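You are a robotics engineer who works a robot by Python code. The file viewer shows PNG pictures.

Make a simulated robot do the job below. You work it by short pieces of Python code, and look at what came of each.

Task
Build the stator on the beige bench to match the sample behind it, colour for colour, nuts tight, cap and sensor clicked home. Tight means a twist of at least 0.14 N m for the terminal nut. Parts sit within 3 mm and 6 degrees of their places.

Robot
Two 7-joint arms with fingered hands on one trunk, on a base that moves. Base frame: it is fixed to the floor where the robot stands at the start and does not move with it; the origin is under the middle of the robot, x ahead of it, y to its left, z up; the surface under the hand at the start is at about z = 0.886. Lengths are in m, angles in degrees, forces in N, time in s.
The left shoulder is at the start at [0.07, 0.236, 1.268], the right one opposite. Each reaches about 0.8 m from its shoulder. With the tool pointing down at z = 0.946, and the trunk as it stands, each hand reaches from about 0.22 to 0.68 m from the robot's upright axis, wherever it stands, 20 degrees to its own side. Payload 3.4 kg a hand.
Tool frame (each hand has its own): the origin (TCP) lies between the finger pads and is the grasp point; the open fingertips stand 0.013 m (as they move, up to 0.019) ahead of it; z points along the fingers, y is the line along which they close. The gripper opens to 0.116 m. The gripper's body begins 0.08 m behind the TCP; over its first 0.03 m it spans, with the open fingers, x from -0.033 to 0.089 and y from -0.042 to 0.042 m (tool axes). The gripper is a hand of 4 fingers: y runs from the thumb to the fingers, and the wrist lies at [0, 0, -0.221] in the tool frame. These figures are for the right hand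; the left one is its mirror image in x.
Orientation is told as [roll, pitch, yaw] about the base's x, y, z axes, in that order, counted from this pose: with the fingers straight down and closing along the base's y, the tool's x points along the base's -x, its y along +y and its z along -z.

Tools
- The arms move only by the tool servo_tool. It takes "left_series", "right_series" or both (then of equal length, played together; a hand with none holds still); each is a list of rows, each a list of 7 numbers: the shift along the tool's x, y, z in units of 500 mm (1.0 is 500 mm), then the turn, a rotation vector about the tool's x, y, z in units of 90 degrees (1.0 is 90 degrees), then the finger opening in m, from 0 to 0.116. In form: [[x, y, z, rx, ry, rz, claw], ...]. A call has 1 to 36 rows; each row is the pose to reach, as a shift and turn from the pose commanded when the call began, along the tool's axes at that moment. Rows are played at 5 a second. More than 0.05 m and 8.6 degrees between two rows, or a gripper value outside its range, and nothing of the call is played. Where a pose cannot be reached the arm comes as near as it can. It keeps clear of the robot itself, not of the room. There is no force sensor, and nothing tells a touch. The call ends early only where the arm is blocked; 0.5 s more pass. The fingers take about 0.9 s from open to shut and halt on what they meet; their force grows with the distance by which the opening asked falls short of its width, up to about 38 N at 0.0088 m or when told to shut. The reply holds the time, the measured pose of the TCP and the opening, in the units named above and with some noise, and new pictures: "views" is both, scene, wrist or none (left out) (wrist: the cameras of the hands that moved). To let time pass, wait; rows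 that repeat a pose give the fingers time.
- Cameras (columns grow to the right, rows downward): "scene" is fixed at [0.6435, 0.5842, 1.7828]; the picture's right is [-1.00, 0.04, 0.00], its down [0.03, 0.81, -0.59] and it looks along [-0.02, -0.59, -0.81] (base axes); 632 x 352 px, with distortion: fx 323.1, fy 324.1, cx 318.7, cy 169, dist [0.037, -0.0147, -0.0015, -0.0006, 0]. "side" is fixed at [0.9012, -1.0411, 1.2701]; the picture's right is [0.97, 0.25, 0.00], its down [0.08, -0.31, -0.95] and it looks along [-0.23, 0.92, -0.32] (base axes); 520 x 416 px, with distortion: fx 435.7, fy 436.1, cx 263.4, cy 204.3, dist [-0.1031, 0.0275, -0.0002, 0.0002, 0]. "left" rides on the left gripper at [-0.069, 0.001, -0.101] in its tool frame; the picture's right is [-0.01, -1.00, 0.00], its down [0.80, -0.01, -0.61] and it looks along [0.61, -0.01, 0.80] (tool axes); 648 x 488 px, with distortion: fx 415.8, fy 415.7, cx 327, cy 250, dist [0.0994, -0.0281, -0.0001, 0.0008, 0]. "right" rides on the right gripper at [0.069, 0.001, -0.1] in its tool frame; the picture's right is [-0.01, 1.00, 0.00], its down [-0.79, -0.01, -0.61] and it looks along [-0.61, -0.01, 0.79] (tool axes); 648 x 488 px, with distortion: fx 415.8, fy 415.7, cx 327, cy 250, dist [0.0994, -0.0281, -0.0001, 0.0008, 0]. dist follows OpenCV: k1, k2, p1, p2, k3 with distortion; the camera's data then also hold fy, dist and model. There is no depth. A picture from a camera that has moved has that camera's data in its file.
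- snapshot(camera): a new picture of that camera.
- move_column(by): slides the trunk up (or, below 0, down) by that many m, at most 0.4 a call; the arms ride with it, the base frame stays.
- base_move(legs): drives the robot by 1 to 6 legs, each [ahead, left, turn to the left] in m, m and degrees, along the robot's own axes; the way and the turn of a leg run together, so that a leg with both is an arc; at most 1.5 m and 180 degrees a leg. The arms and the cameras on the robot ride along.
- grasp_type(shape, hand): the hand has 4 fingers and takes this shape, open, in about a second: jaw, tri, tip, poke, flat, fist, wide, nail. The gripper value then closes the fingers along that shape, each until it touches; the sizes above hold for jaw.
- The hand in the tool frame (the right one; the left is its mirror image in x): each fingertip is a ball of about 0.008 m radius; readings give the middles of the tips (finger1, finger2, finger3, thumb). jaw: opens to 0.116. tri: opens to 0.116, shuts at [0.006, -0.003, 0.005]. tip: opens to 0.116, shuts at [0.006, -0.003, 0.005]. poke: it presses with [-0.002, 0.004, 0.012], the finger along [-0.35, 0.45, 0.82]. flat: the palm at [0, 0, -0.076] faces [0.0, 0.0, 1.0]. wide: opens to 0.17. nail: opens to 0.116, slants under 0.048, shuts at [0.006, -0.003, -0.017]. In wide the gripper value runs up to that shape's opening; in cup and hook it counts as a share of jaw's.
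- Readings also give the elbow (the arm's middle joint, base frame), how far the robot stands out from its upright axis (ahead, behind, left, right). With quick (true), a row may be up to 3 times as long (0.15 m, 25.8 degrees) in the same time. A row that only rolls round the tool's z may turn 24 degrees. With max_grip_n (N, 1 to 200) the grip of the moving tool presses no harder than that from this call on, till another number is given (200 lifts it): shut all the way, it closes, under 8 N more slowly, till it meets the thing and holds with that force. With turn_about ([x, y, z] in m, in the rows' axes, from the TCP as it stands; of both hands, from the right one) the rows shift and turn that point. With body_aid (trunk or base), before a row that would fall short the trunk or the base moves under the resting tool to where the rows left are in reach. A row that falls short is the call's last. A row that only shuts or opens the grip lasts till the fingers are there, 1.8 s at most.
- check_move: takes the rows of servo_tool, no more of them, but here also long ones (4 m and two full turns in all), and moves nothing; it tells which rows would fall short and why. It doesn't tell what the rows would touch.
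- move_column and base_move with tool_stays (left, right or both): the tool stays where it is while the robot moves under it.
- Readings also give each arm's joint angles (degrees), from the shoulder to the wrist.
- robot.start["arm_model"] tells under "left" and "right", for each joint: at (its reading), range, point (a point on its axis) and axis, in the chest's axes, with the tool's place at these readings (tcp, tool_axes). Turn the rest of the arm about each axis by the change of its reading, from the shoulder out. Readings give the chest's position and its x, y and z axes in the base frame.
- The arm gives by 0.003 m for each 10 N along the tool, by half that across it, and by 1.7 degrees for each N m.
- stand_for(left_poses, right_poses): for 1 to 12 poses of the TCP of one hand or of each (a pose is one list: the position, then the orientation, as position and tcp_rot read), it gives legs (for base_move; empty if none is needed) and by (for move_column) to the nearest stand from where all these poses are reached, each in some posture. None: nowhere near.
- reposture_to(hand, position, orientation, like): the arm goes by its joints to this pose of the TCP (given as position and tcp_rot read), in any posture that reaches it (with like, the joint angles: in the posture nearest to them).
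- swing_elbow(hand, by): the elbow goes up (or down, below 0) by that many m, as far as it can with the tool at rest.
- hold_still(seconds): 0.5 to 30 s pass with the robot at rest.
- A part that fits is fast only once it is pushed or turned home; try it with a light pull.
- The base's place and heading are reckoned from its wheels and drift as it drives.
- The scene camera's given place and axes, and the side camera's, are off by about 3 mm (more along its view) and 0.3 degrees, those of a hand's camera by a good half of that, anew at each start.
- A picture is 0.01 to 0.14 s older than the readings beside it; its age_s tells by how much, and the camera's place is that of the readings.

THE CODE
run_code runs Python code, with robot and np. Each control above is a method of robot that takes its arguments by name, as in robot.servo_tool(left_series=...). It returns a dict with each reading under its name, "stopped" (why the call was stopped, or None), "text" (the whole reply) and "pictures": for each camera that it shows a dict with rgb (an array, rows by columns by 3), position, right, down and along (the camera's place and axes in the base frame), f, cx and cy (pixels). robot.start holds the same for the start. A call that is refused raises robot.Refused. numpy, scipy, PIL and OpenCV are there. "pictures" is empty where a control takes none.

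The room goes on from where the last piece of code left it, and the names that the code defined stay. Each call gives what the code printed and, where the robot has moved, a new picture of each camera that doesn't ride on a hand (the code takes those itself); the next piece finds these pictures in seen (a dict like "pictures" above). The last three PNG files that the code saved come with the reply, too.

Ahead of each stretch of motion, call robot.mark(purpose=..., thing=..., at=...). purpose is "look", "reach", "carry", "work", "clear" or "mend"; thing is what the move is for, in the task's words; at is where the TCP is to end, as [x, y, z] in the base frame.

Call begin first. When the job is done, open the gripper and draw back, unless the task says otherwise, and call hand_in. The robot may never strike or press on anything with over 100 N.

Request:
begin()

```text
The code runs in /workdir/runs/start0.
clock: 0.0
left_position: [0.4882, 0.3296, 1.2023]
left_tcp_rot: [0.0, 0.1, 0.0]
left_finger_gap: 0.1159
left_shape: jaw
left_fingertips: [[-0.0188, 0.0659, 0.0044], [0.0188, 0.0655, 0.0053], [0.0188, -0.0663, 0.0049], [-0.019, -0.0657, 0.0052]]
left_joint angles: [95.5, 57.3, -69.3, 88.7, -87.4, 115.3, -57.5]
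left_elbow: [0.2399, 0.4523, 1.2938]
right_position: [0.5488, -0.1529, 1.1875]
right_tcp_rot: [0.0, 0.0, -0.1]
right_finger_gap: 0.1159
right_shape: jaw
right_fingertips: [[0.0192, 0.0665, 0.0058], [-0.0194, 0.0662, 0.0048], [-0.0189, -0.0659, 0.005], [0.0189, -0.0662, 0.0046]]
right_joint angles: [92.1, 25.4, -65.8, 71.5, -96.7, 114.2, 135.1]
right_elbow: [0.3264, -0.3285, 1.2879]
trunk travel left (down, up): [-0.775, 0.165]
robot x, y, heading: [-0.0014, -0.0032, -0.1]
stands out: [0.599, 0.263, 0.522, 0.405]
chest position: [0.0028, 0.0011, 1.2681]
chest axes: [[1.0, 0.0, -0.0032], [0.0, 1.0, -0.0007], [0.0032, 0.0007, 1.0]]
at 0 s; pictures: scene, side
```

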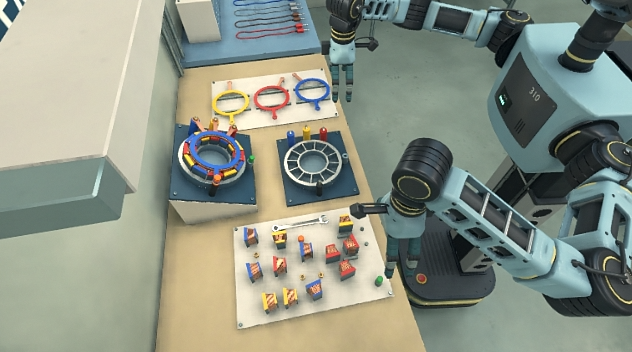

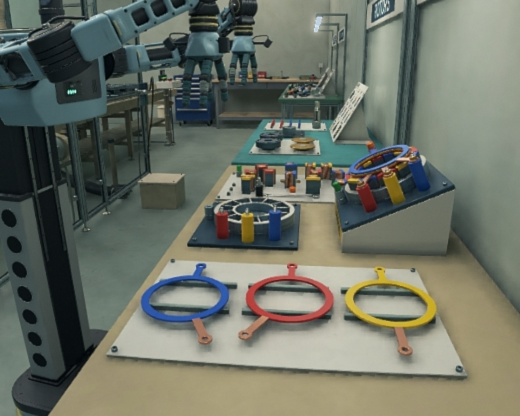

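```python
import numpy as np, cv2, json
from PIL import Image
print(robot.start.keys())
print({k:v for k,v in robot.start.items() if k not in('pictures',)})
def save(name,arr,scale=1):
    im=Image.fromarray(arr)
    if scale!=1: im=im.resize((int(im.width*scale),int(im.height*scale)),Image.LANCZOS)
    im.save(name)
P={}
for c in ['scene','side','left','right']:
    r=robot.snapshot(camera=c)
    P[c]=r['pictures'][c]
    print(c,{k:v for k,v in P[c].items() if k!='rgb'})
save('s.png',P['scene']['rgb'][50:345,150:420],4)
save('l.png',P['left']['rgb'],2)
save('r.png',P['right']['rgb'],2)
```

```text
dict_keys(['stopped', 'text', 'clock', 'left_position', 'left_tcp_rot', 'left_finger_gap', 'left_shape', 'left_fingertips', 'left_joint angles', 'left_elbow', 'right_position', 'right_tcp_rot', 'right_finger_gap', 'right_shape', 'right_fingertips', 'right_joint angles', 'right_elbow', 'trunk travel left (down, up)', 'robot x, y, heading', 'stands out', 'chest position', 'chest axes', 'pictures', 'arm_model'])
{'stopped': None, 'text': 'clock: 0.0\nleft_position: [0.4882, 0.3296, 1.2023]\nleft_tcp_rot: [0.0, 0.1, 0.0]\nleft_finger_gap: 0.1159\nleft_shape: jaw\nleft_fingertips: [[-0.0188, 0.0659, 0.0044], [0.0188, 0.0655, 0.0053], [0.0188, -0.0663, 0.0049], [-0.019, -0.0657, 0.0052]]\nleft_joint angles: [95.5, 57.3, -69.3, 88.7, -87.4, 115.3, -57.5]\nleft_elbow: [0.2399, 0.4523, 1.2938]\nright_position: [0.5488, -0.1529, 1.1875]\nright_tcp_rot: [0.0, 0.0, -0.1]\nright_finger_gap: 0.1159\nright_shape: jaw\nright_fingertips: [[0.0192, 0.0665, 0.0058], [-0.0194, 0.0662, 0.0048], [-0.0189, -0.0659, 0.005], [0.0189, -0.0662, 0.0046]]\nright_joint angles: [92.1, 25.4, -65.8, 71.5, -96.7, 114.2, 135.1]\nright_elbow: [0.3264, -0.3285, 1.2879]\ntrunk travel left (down, up): [-0.775, 0.165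]\nrobot x, y, heading: [-0.0014, -0.0032, -0.1]\nstands out: [0.599, 0.263, 0.522, 0.405]\nchest position: [0.0028, 0.0011, 1.2681]\nchest axes: [[1.0, 0.0, -0.0032], [0.0, 1.0, -0.0007], [0.0032, 0.0007, 1.0]]', 'clock': 0.0, 'left_position': [0.4882, 0.3296, 1.2023], 'left_tcp_rot': [0.0, 0.1, 0.0], 'left_finger_gap': 0.1159, 'left_shape': 'jaw', 'left_fingertips': [[-0.0188, 0.0659, 0.0044], [0.0188, 0.0655, 0.0053], [0.0188, -0.0663, 0.0049], [-0.019, -0.0657, 0.0052]], 'left_joint angles': [95.5, 57.3, -69.3, 88.7, -87.4, 115.3, -57.5], 'left_elbow': [0.2399, 0.4523, 1.2938], 'right_position': [0.5488, -0.1529, 1.1875], 'right_tcp_rot': [0.0, 0.0, -0.1], 'right_finger_gap': 0.1159, 'right_shape': 'jaw', 'right_fingertips': [[0.0192, 0.0665, 0.0058], [-0.0194, 0.0662, 0.0048], [-0.0189, -0.0659, 0.005], [0.0189, -0.0662, 0.0046]], 'right_joint angles': [92.1, 25.4, -65.8, 71.5, -96.7, 114.2, 135.1], 'right_elbow': [0.3264, -0.3285, 1.2879], 'trunk travel left (down, up)': [-0.775, 0.165], 'robot x, y, heading': [-0.0014, -0.0032, -0.1], 'stands out': [0.599, 0.263, 0.522, 0.405], 'chest position': [0.0028, 0.0011, 1.2681], 'chest axes': [[1.0, 0.0, -0.0032], [0.0, 1.0, -0.0007], [0.0032, 0.0007, 1.0]], 'arm_model': {'left': {'at': [95.55, 57.34, -69.35, 88.68, -87.36, 115.25, -57.48], 'range': [[-66.0, 170.0], [-23.0, 147.0], [-147.0, 147.0], [2.0, 144.0], [-164.0, 164.0], [-115.0, 115.0], [-172.0, 172.0]], 'point': [[0.0659, 0.1683, 0.0004], [0.0659, 0.2352, 0.0005], [0.11, 0.3043, 0.0049], [0.2342, 0.451, 0.0277], [0.323, 0.4283, 0.0708], [0.48, 0.328, 0.1596], [0.4803, 0.328, 0.1046]], 'axis': [[0.0, -1.0, -0.0007], [-0.0999, -0.0007, 0.995], [-0.5369, -0.8419, -0.0545], [0.3889, -0.1897, -0.9015], [-0.7607, 0.4858, -0.4304], [0.537, 0.8436, 0.003], [-0.0052, -0.0002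, 1.0]], 'slides': [False, False, False, False, False, False, False], 'tcp': [0.4811, 0.3281, -0.0618], 'tool_axes': [[-1.0, -0.0007, -0.0052], [-0.0007, 1.0, 0.0002], [0.0052, 0.0002, -1.0]]}, 'right': {'at': [92.06, 25.39, -65.8, 71.47, -96.71, 114.2, 135.07], 'range': [[-66.0, 170.0], [-23.0, 147.0], [-147.0, 147.0], [2.0, 144.0], [-164.0, 164.0], [-115.0, 115.0], [-172.0, 172.0]], 'point': [[0.0659, -0.1701, 0.0002], [0.0659, -0.237, 0.0001], [0.14, -0.2721, 0.003], [0.3235, -0.3306, 0.0219], [0.407, -0.2871, 0.0593], [0.5396, -0.1541, 0.1448], [0.5399, -0.154, 0.0898]], 'axis': [[0.0, -1.0, -0.0007], [0.0391, 0.0007, -0.9992], [0.9028, -0.4287, 0.035], [-0.2113, -0.371, 0.9043], [0.6421, 0.6448, 0.4146], [-0.7071, 0.7071, -0.0044], [0.0068, 0.0006, -1.0]], 'slides': [False, False, False, False, False, False, False], 'tcp': [0.5411, -0.1539, -0.0766], 'tool_axes': [[-1.0, 0.0012, -0.0068], [0.0012, 1.0, 0.0006], [0.0068, 0.0006, -1.0]]}}}
scene {'position': array([0.6435, 0.5842, 1.7828]), 'right': array([-0.9992,  0.0407,  0.    ]), 'down': array([ 0.0329,  0.8067, -0.59  ]), 'along': array([-0.024 , -0.5895, -0.8074]), 'f': 323.1, 'cx': 318.7, 'cy': 169.0, 'fy': 324.1, 'dist': array([ 0.037 , -0.0147, -0.0015, -0.0006,  0.    ]), 'model': 'radial', 'age_s': 0.119}
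side {'position': array([ 0.9012, -1.0411,  1.2701]), 'right': array([0.9694, 0.2456, 0.    ]), 'down': array([ 0.0788, -0.311 , -0.9471]), 'along': array([-0.2326,  0.9181, -0.3208]), 'f': 435.7, 'cx': 263.4, 'cy': 204.3, 'fy': 436.1, 'dist': array([-0.1031,  0.0275, -0.0002,  0.0002,  0.    ]), 'model': 'radial', 'age_s': 0.095}
left {'position': array([0.5571, 0.3311, 1.3031]), 'right': array([ 0.009 , -1.    ,  0.0017]), 'down': array([-0.794 , -0.0061,  0.608 ]), 'along': array([-0.608 , -0.0068, -0.794 ]), 'f': 415.8, 'cx': 327.0, 'cy': 250.0, 'fy': 415.7, 'dist': array([ 0.0994, -0.0281, -0.0001,  0.0008,  0.    ]), 'model': 'radial', 'age_s': 0.041}
right {'position': array([ 0.4813, -0.1525,  1.2896]), 'right': array([8.700e-03, 9.999e-01, 1.000e-04]), 'down': array([ 0.7946, -0.0069,  0.6071]), 'along': array([ 0.6071, -0.0052, -0.7946]), 'f': 415.8, 'cx': 327.0, 'cy': 250.0, 'fy': 415.7, 'dist': array([ 0.0994, -0.0281, -0.0001,  0.0008,  0.    ]), 'model': 'radial', 'age_s': 0.032}
at 0 s; pictures: s.png, l.png, r.png
```

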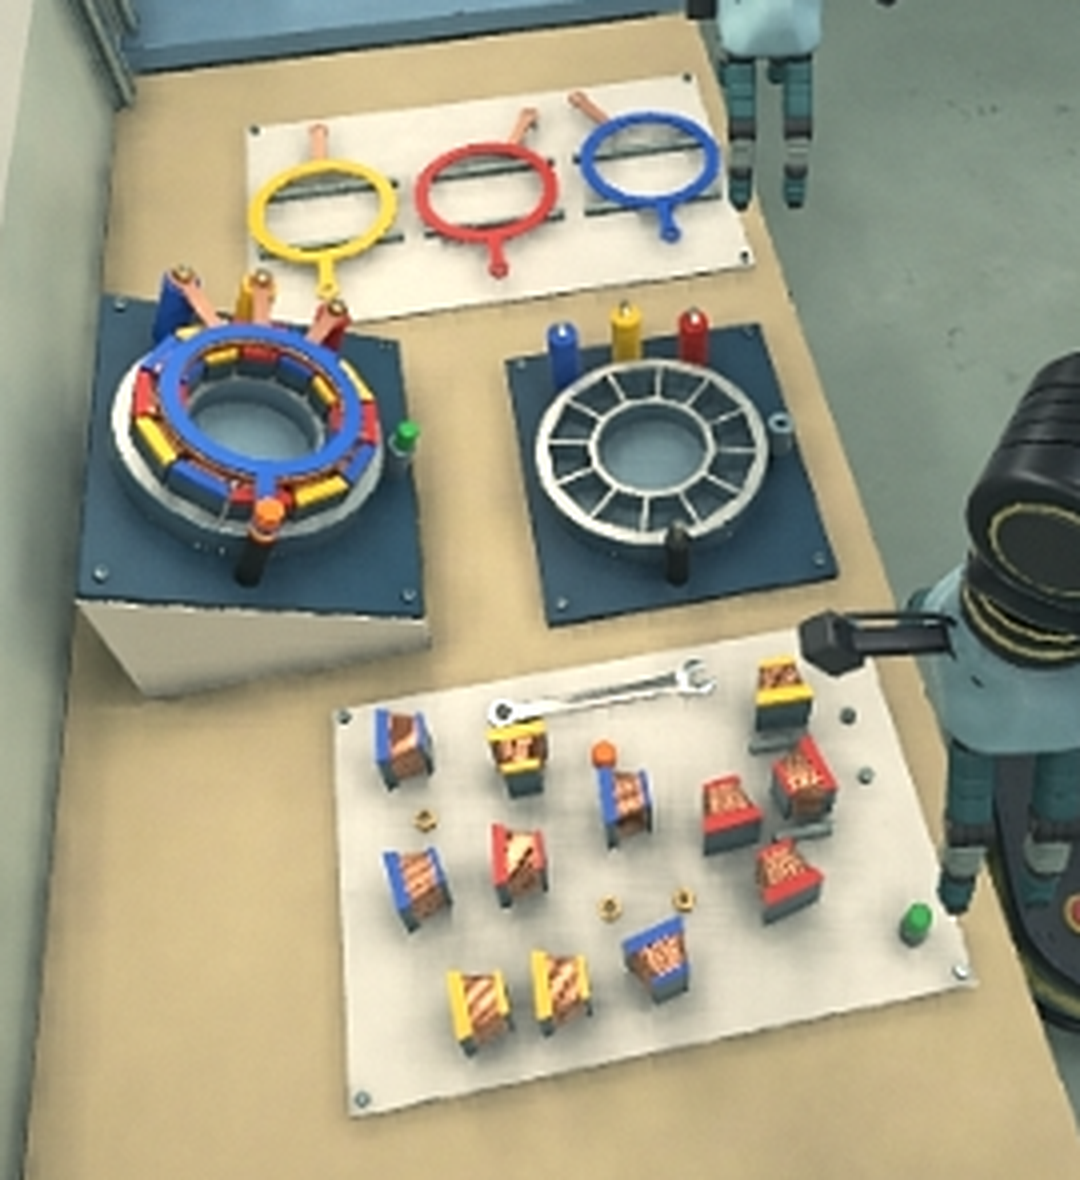

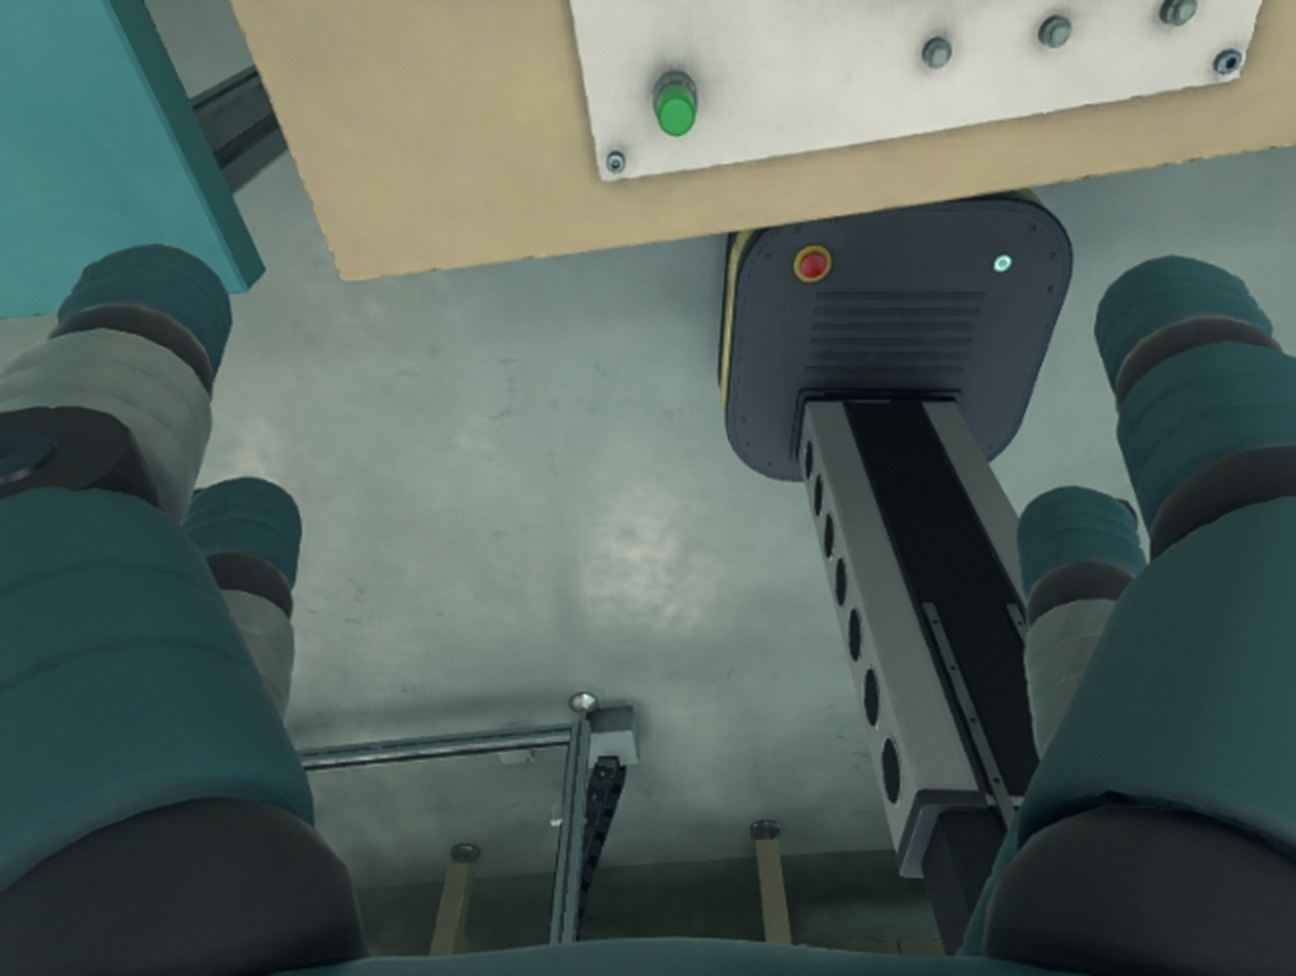

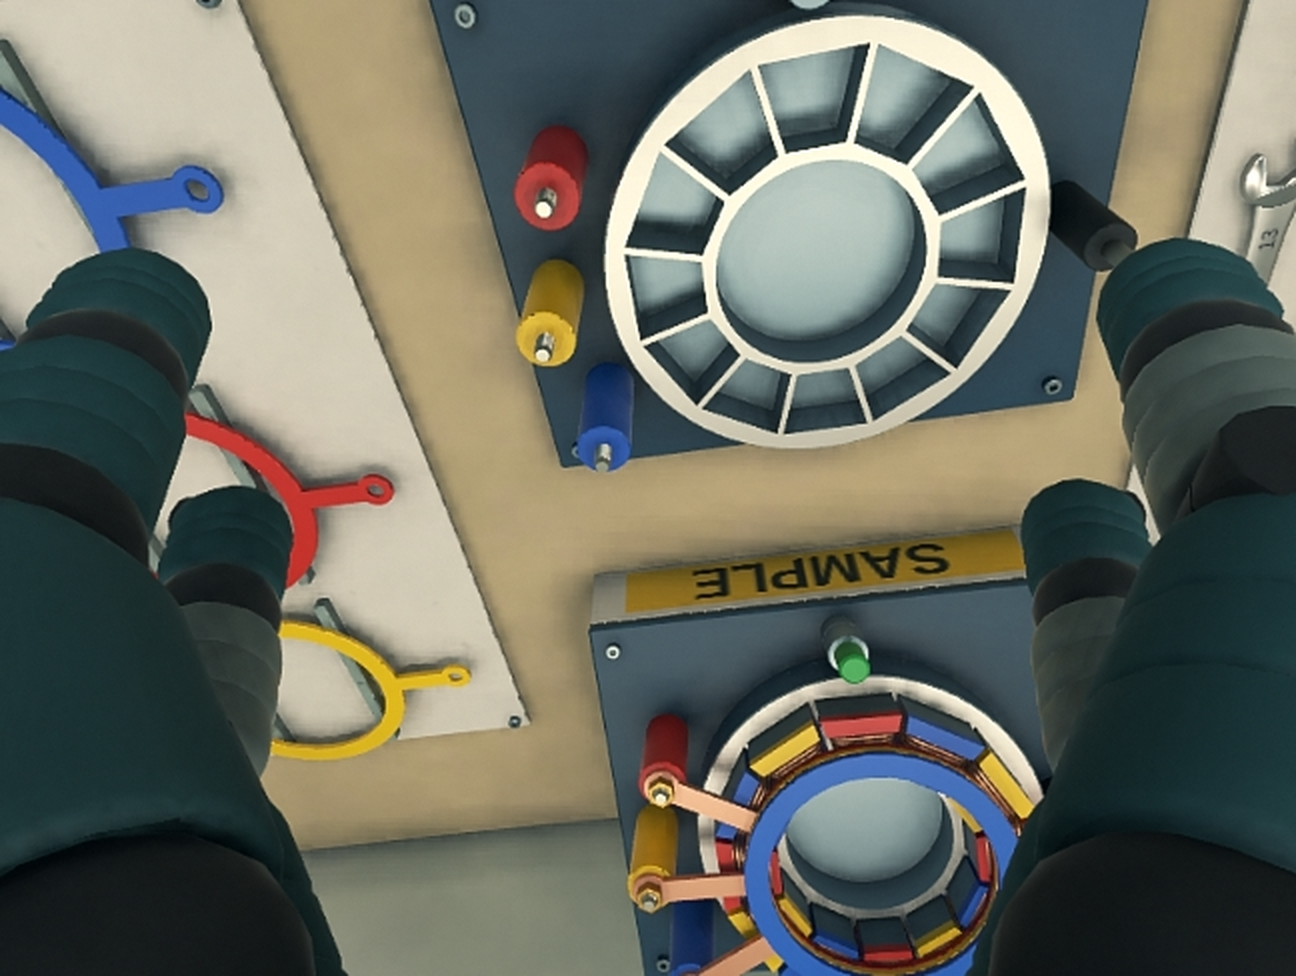

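```python
from scipy.spatial.transform import Rotation as Rot
def K(p): return np.array([[p['f'],0,p['cx']],[0,p.get('fy',p['f']),p['cy']],[0,0,1.]])
def Rc(p):
    M=np.array([p['right'],p['down'],p['along']],float)
    U,S,Vt=np.linalg.svd(M); return U@Vt
def ray(p,u,v):
    n=cv2.undistortPointsIter(np.array([[[u,v]]],float),K(p),np.array(p['dist'],float),None,None,(cv2.TERM_CRITERIA_COUNT|cv2.TERM_CRITERIA_EPS,50,1e-9))[0,0]
    d=Rc(p).T@np.array([n[0],n[1],1.]); return np.array(p['position'],float),d/np.linalg.norm(d)
def onz(p,u,v,z):
    o,d=ray(p,u,v); return o+d*(z-o[2])/d[2]
def proj(p,X):
    X=np.atleast_2d(np.array(X,float)); R=Rc(p)
    Y=(X-np.array(p['position']))@R.T
    uv,_=cv2.projectPoints(Y,np.zeros(3),np.zeros(3),K(p),np.array(p['dist'],float))
    return uv[:,0,:]
def tri(obs):
    A=np.zeros((3,3));b=np.zeros(3);rs=[]
    for p,u,v in obs:
        o,d=ray(p,u,v);M=np.eye(3)-np.outer(d,d);A+=M;b+=M@o;rs.append((o,d))
    X=np.linalg.solve(A,b)
    return X,[float(np.linalg.norm(np.cross(X-o,d))) for o,d in rs]
def avg(c,n=8):
    ps=[robot.snapshot(camera=c)['pictures'][c] for i in range(n)]
    p=dict(ps[0]); p['rgb']=np.clip(np.mean([q['rgb'].astype(float) for q in ps],0)+.5,0,255).astype(np.uint8)
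    for k in('position','right','down','along'): p[k]=np.mean([q[k] for q in ps],0)
    return p
def crop(name,p,x0,y0,x1,y1,s=4,grid=True,pts=None,step=20):
    im=p['rgb'][y0:y1,x0:x1]
    im=cv2.resize(im,None,fx=s,fy=s,interpolation=cv2.INTER_CUBIC).copy()
    if grid:
        for x in range((x0+step-1)//step*step,x1,step):
            X=int((x-x0+.5)*s); cv2.line(im,(X,0),(X,8),(255,0,255),1); cv2.putText(im,str(x),(X-12,20),0,.4,(255,0,255),1)
        for y in range((y0+step-1)//step*step,y1,step):
            Y=int((y-y0+.5)*s); cv2.line(im,(0,Y),(8,Y),(255,0,255),1); cv2.putText(im,str(y),(10,Y+4),0,.4,(255,0,255),1)
    if pts is not None:
        for u,v in pts: cv2.circle(im,(int((u-x0+.5)*s),int((v-y0+.5)*s)),2,(0,255,0),-1)
    Image.fromarray(im).save(name)
A0={c:avg(c) for c in ['scene','side','left','right']}
crop('a.png',A0['side'],180,130,470,270,5)
crop('b.png',A0['right'],280,250,560,488,5)
crop('c.png',A0['scene'],160,105,270,215,10,step=10)
print(robot.snapshot(camera='scene')['clock'] if 'clock' in robot.snapshot(camera='scene') else '')
```

```text
at 0 s; pictures: a.png, b.png, c.png
```

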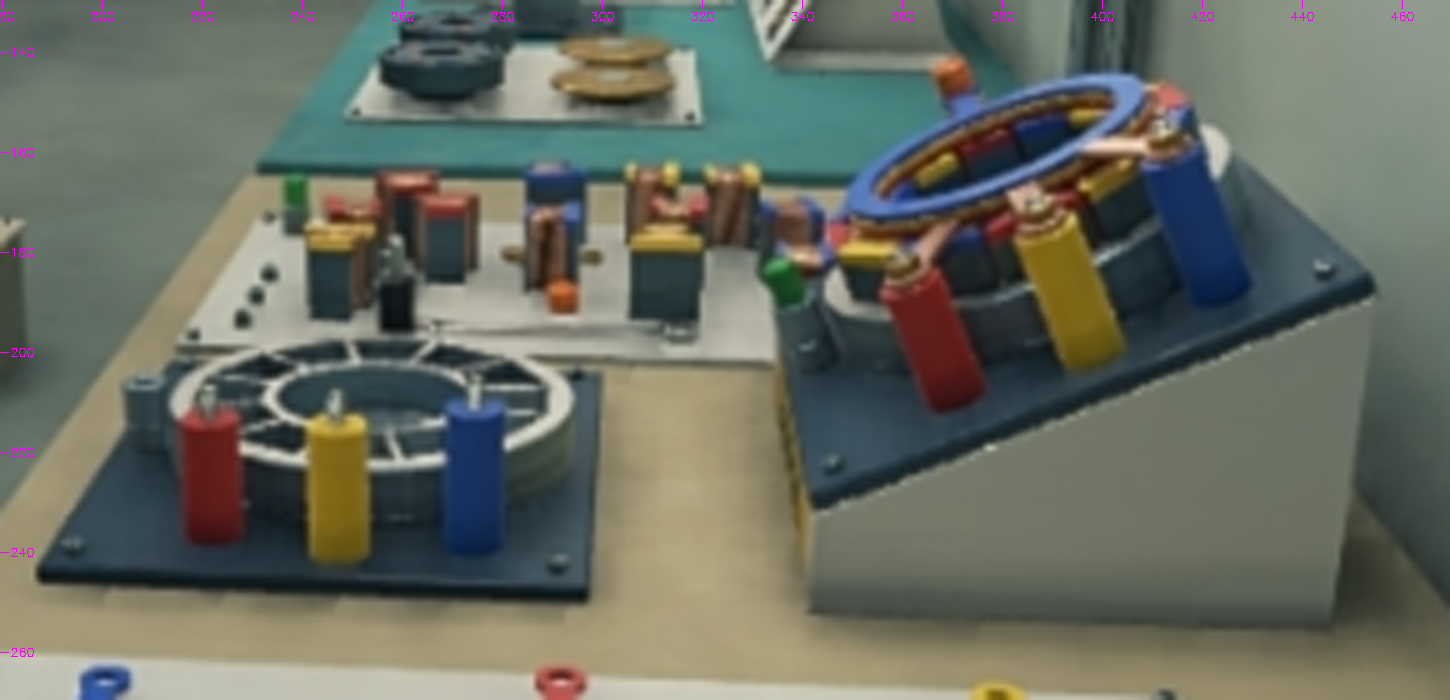

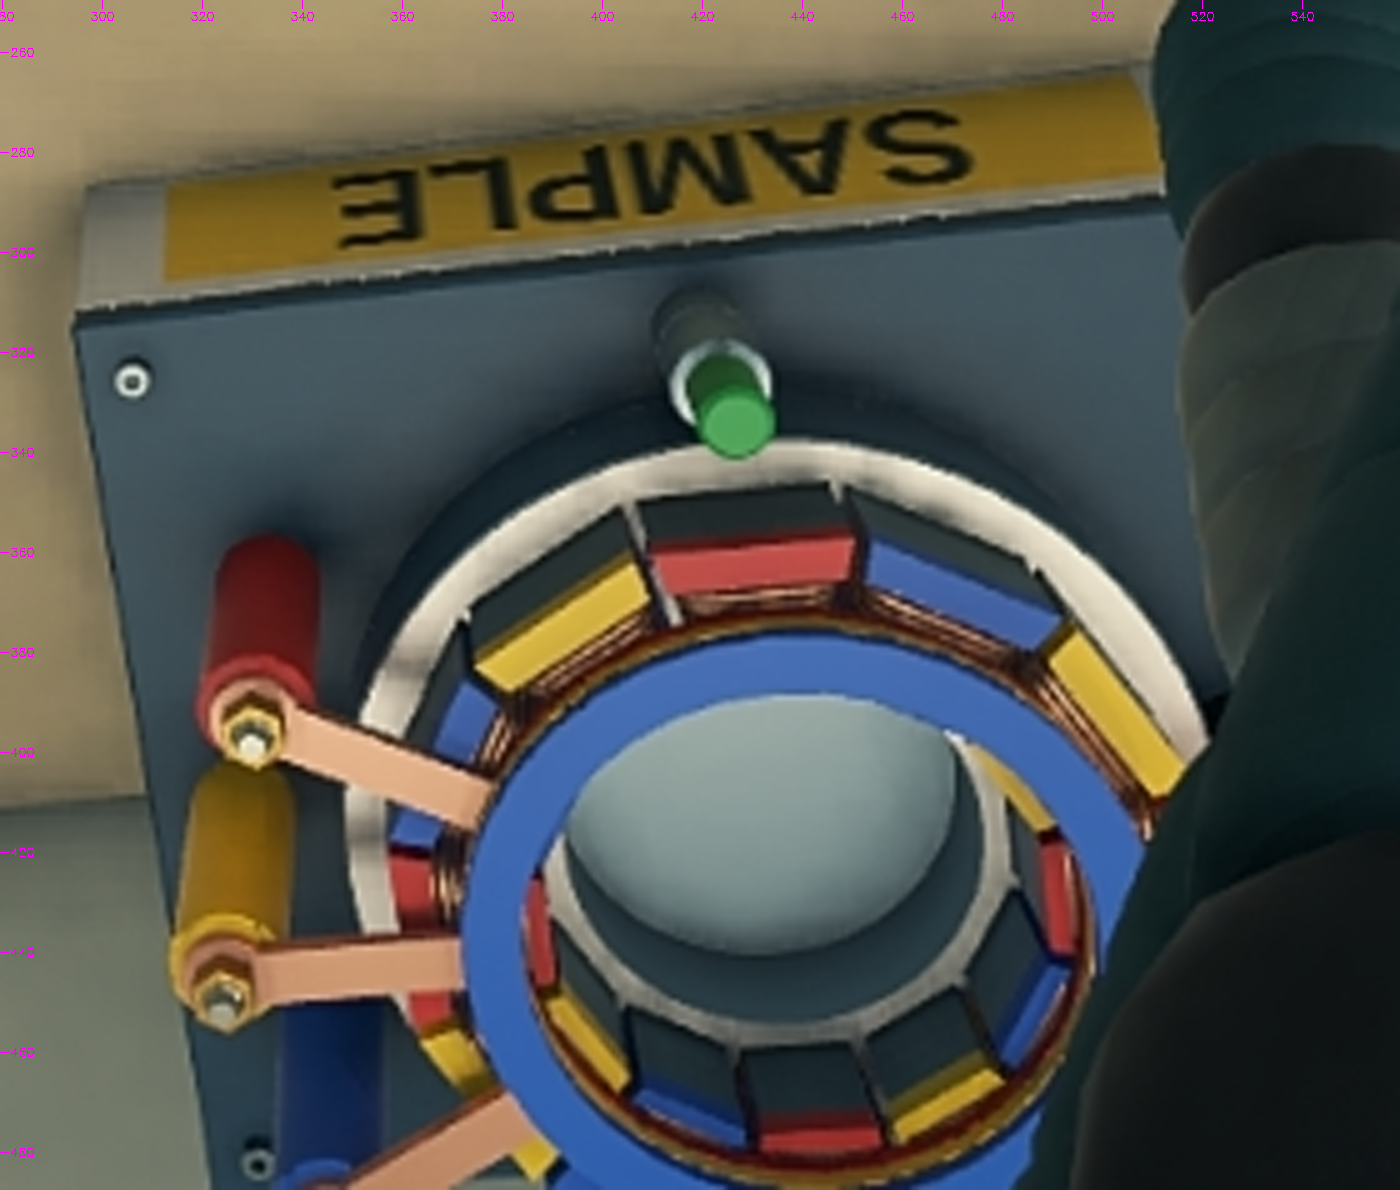

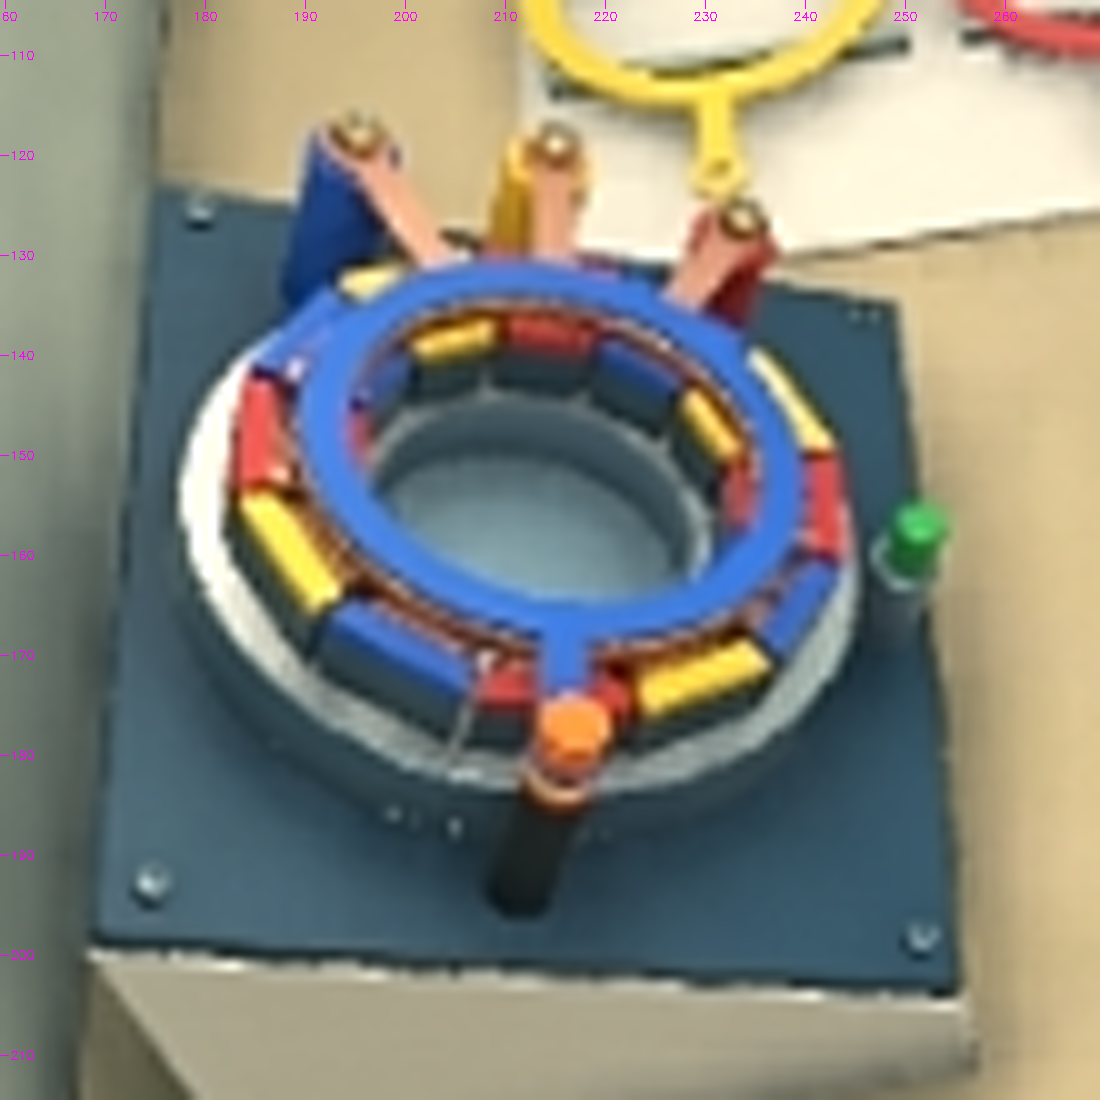

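```python
crop('a.png',A0['scene'],228,200,400,335,8,step=10)
crop('b.png',A0['right'],210,0,600,250,4)
crop('c.png',A0['scene'],268,115,370,215,10,step=10)
```

```text
at 0 s; pictures: a.png, b.png, c.png
```

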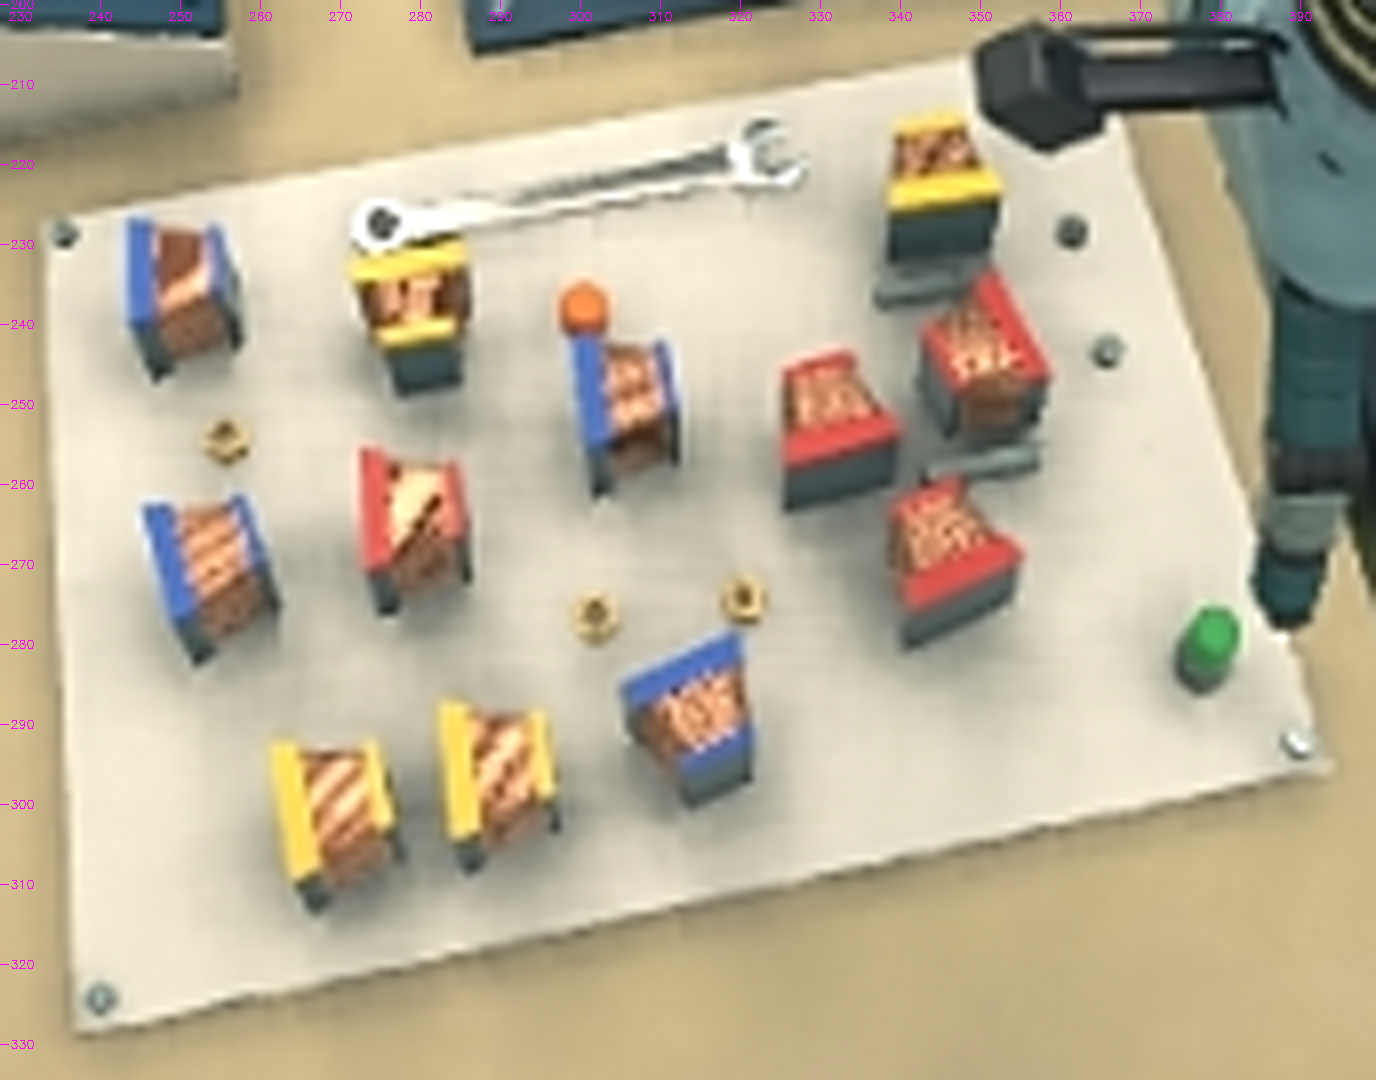

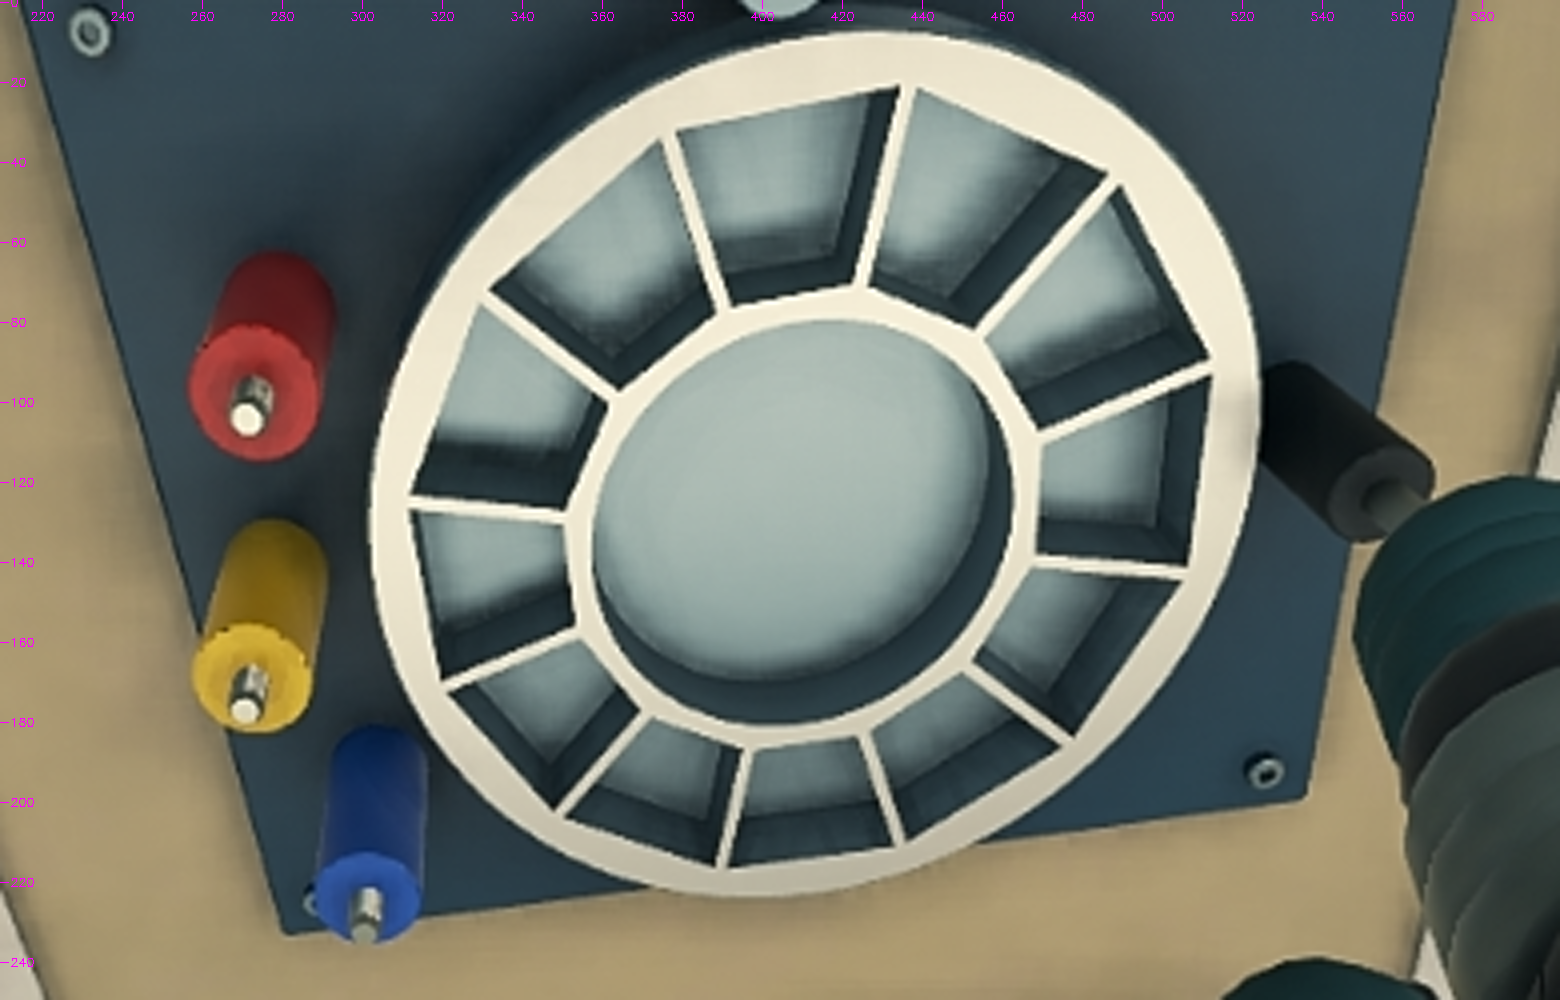

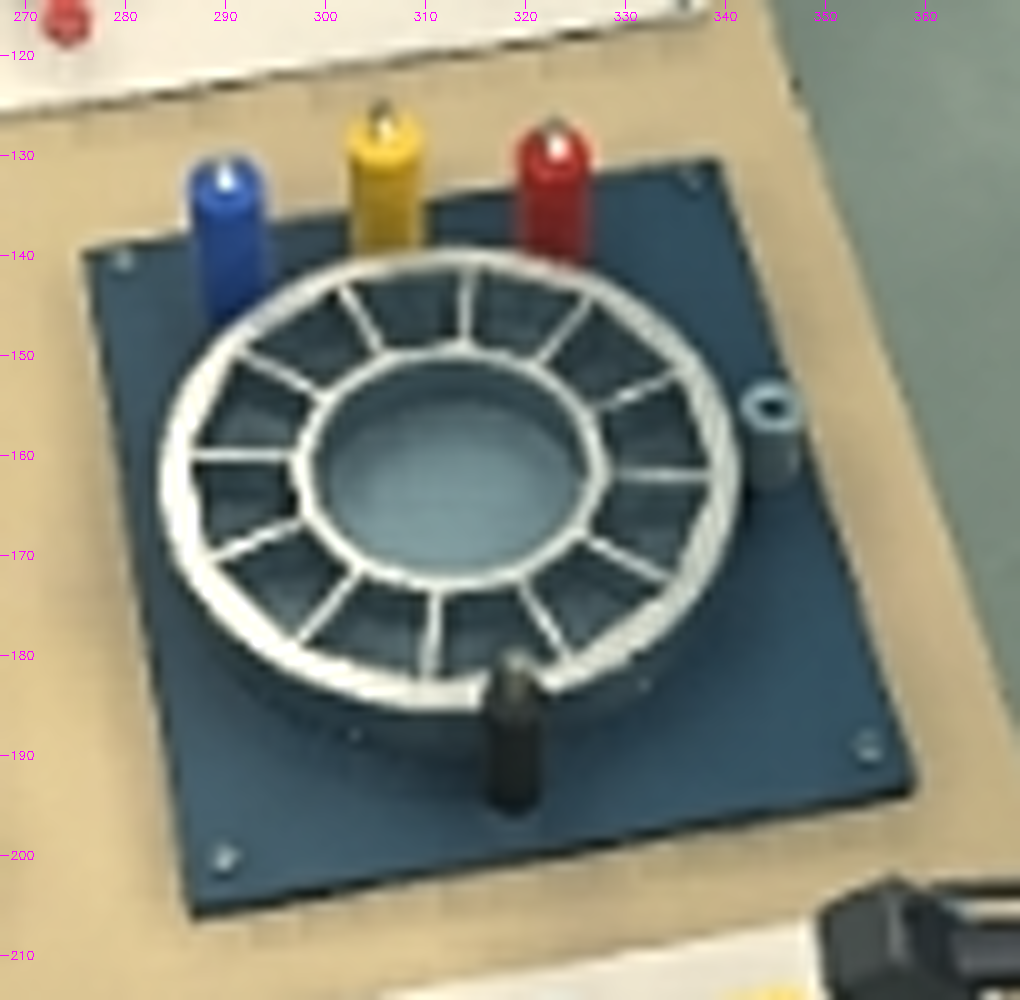

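```python
S,D,Rr,Ll=A0['scene'],A0['side'],A0['right'],A0['left']
F={'redstud':[(Rr,271,103.75),(S,322.8,127),(D,221.1,206.9)],
'yelstud':[(Rr,270.5,176.5),(S,305.5,125.3),(D,246.5,207.7)],
'blustud':[(Rr,300.75,232),(S,290.1,131),(D,274.5,204.3)],
'scr_nr':[(Rr,232,7.75),(S,336.8,132.5),(D,193.9,238.5)],
'scr_fk':[(Rr,526,192.5),(S,290,200.2),(D,295.1,204.7)],
'scr_fb':[(S,279.8,140.5),(D,291.3,242.1)],
'socket':[(S,344.7,154.8),(D,208.5,205.8)],
'blackpin':[(S,319.3,180.3),(D,258,176.5)],
'cap':[(S,300.4,237.2),(D,292,186.3)],
'sensor':[(S,379.3,278.3),(D,238.5,164.6),(Ll,338,58)],
'trayscrew':[(S,389.8,292.3),(D,233.3,172.5),(Ll,307.3,80.5)],
}
for k,o in F.items():
    X,e=tri(o); print(k,X.round(4),np.round(e,4))
crop('a.png',A0['side'],100,250,480,390,4)
crop('b.png',A0['side'],205,150,355,210,10,step=10)
crop('c.png',A0['scene'],200,60,345,135,10,step=10)
```

```text
redstud [ 0.5932 -0.1969  0.9598] [0.0035 0.0042 0.0016]
yelstud [ 0.653  -0.2025  0.9647] [0.0034 0.0043 0.0021]
blustud [ 0.7078 -0.1772  0.968 ] [0.0027 0.0032 0.0024]
scr_nr [ 0.5393 -0.2299  0.8937] [0.0034 0.0039 0.0011]
scr_fk [0.7112 0.0557 0.8936] [0.0026 0.0026 0.0005]
scr_fb [ 0.751  -0.1975  0.8953] [0.002 0.002]
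socket [ 0.5257 -0.0988  0.925 ] [0.0017 0.0017]
blackpin [0.6169 0.0328 0.9707] [0.0024 0.0024]
cap [0.6794 0.1861 0.9051] [0.0013 0.0013]
sensor [0.4713 0.3201 0.9277] [0.0023 0.0011 0.0014]
trayscrew [0.4431 0.3471 0.892 ] [0.0014 0.0007 0.001 ]
at 0 s; pictures: a.png, b.png, c.png
```

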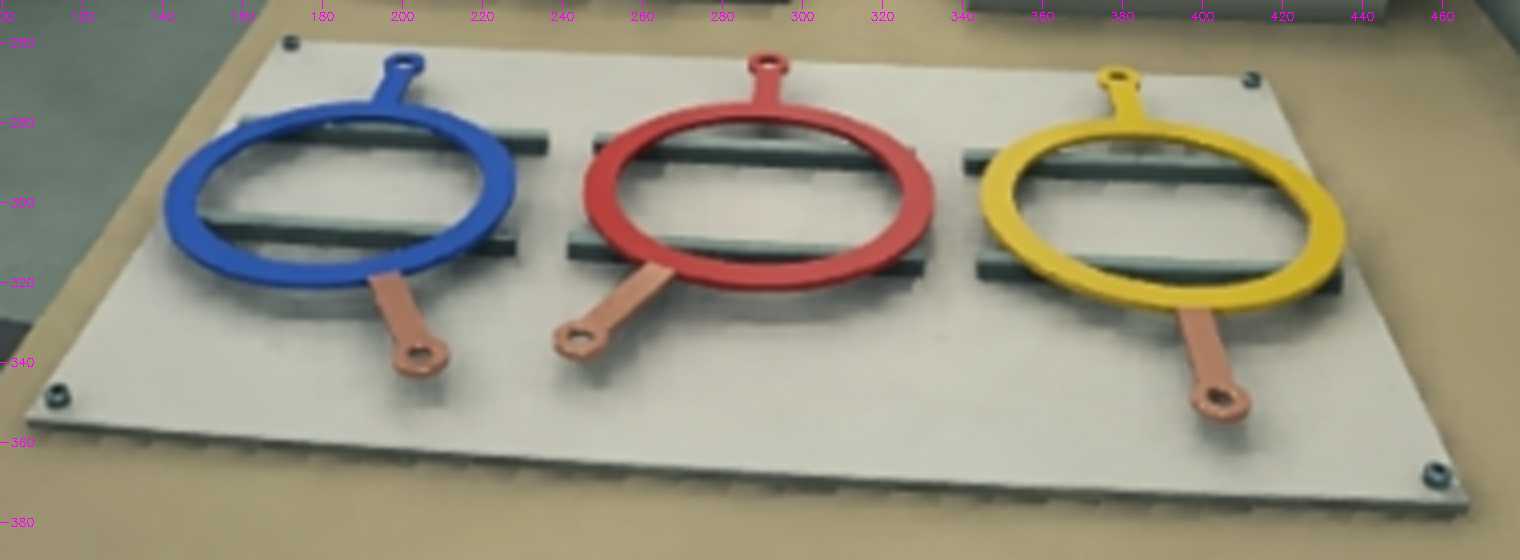

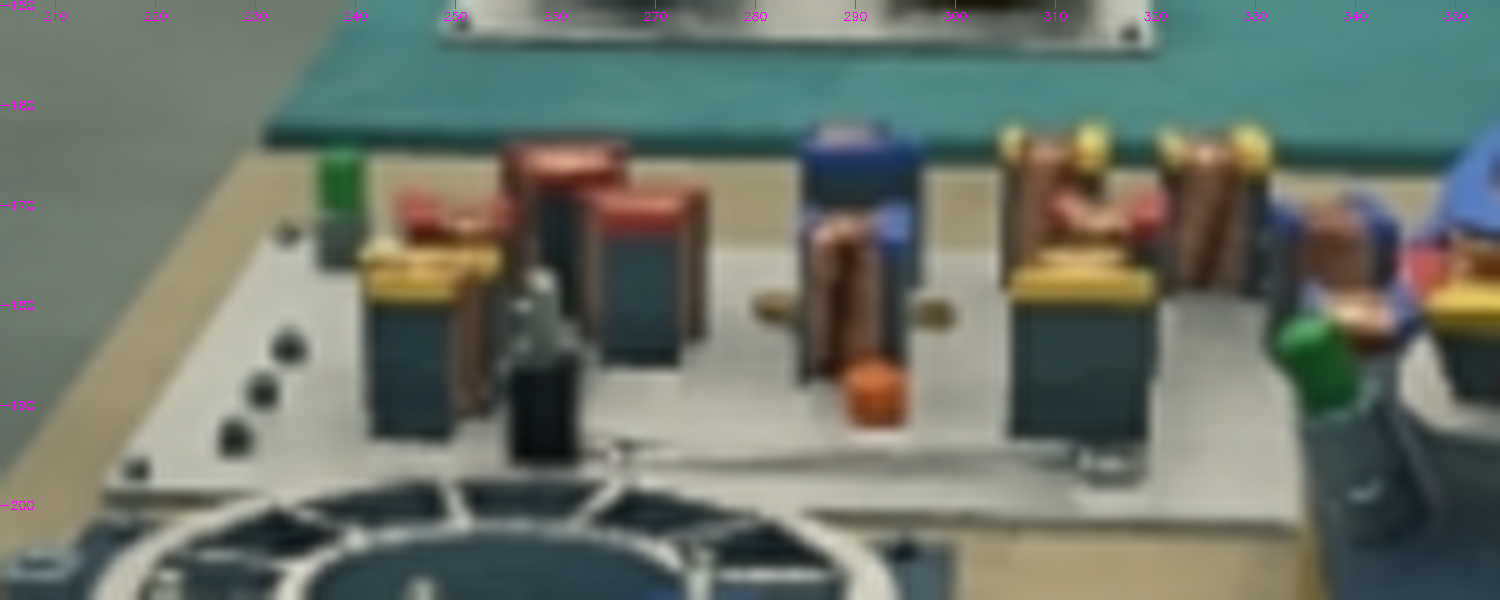

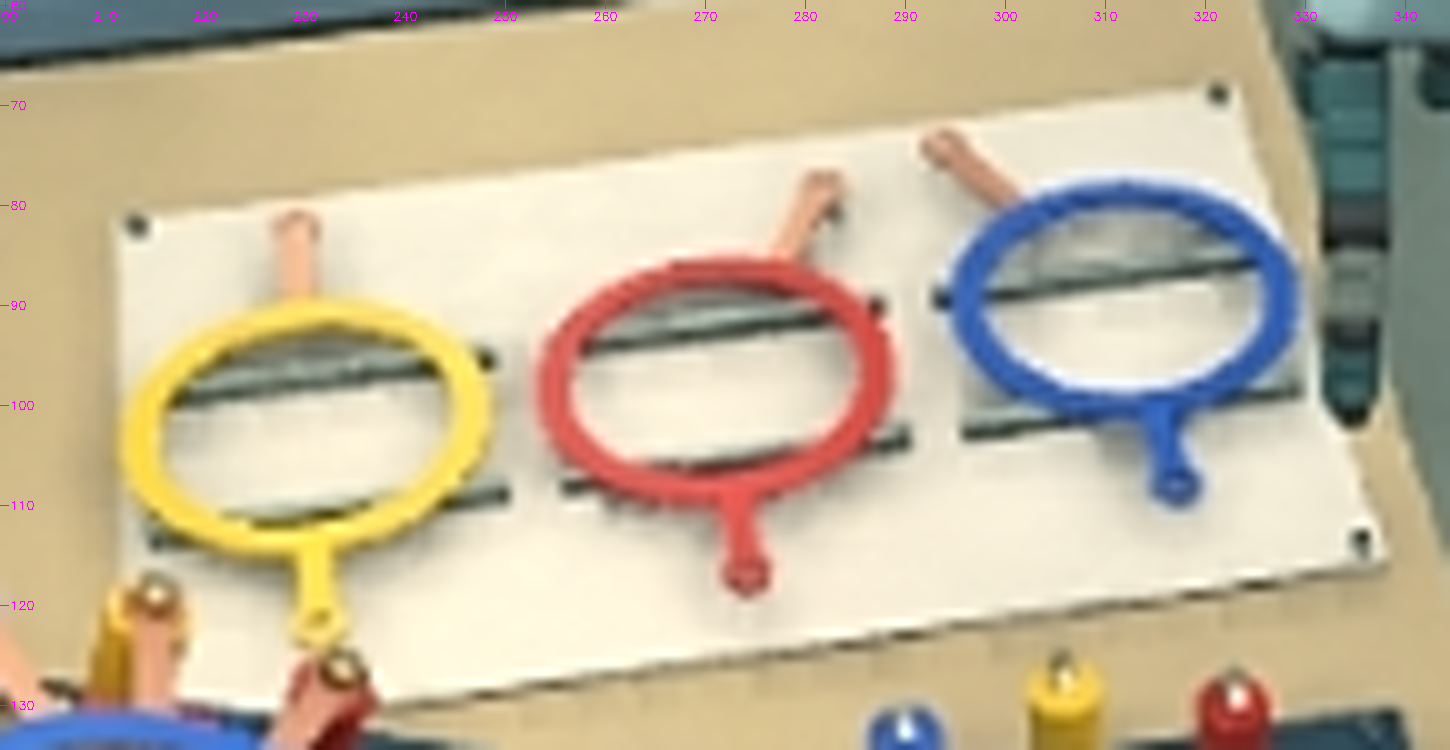

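```python
for i in range(4):
    r=robot.snapshot(camera='right'); p=r['pictures']['right']; print(p['position'],p['along'],[k for k in r.keys()], r['text'][:300])
print(A0['right']['position'],A0['left']['position'])
crop('a.png',A0['side'],0,130,260,416,4)
crop('b.png',A0['scene'],330,100,632,352,4)
crop('c.png',A0['left'],0,0,648,260,2)
```

```text
[ 0.4813 -0.1525  1.2896] [ 0.6071 -0.0052 -0.7946] ['stopped', 'text', 'taken', 'pictures'] taken
[ 0.4813 -0.1525  1.2896] [ 0.6071 -0.0052 -0.7946] ['stopped', 'text', 'taken', 'pictures'] taken
[ 0.4813 -0.1525  1.2896] [ 0.6071 -0.0052 -0.7946] ['stopped', 'text', 'taken', 'pictures'] taken
[ 0.4813 -0.1525  1.2896] [ 0.6071 -0.0052 -0.7946] ['stopped', 'text', 'taken', 'pictures'] taken
[ 0.4813 -0.1525  1.2896] [0.5571 0.3311 1.3031]
at 0 s; pictures: a.png, b.png, c.png
```

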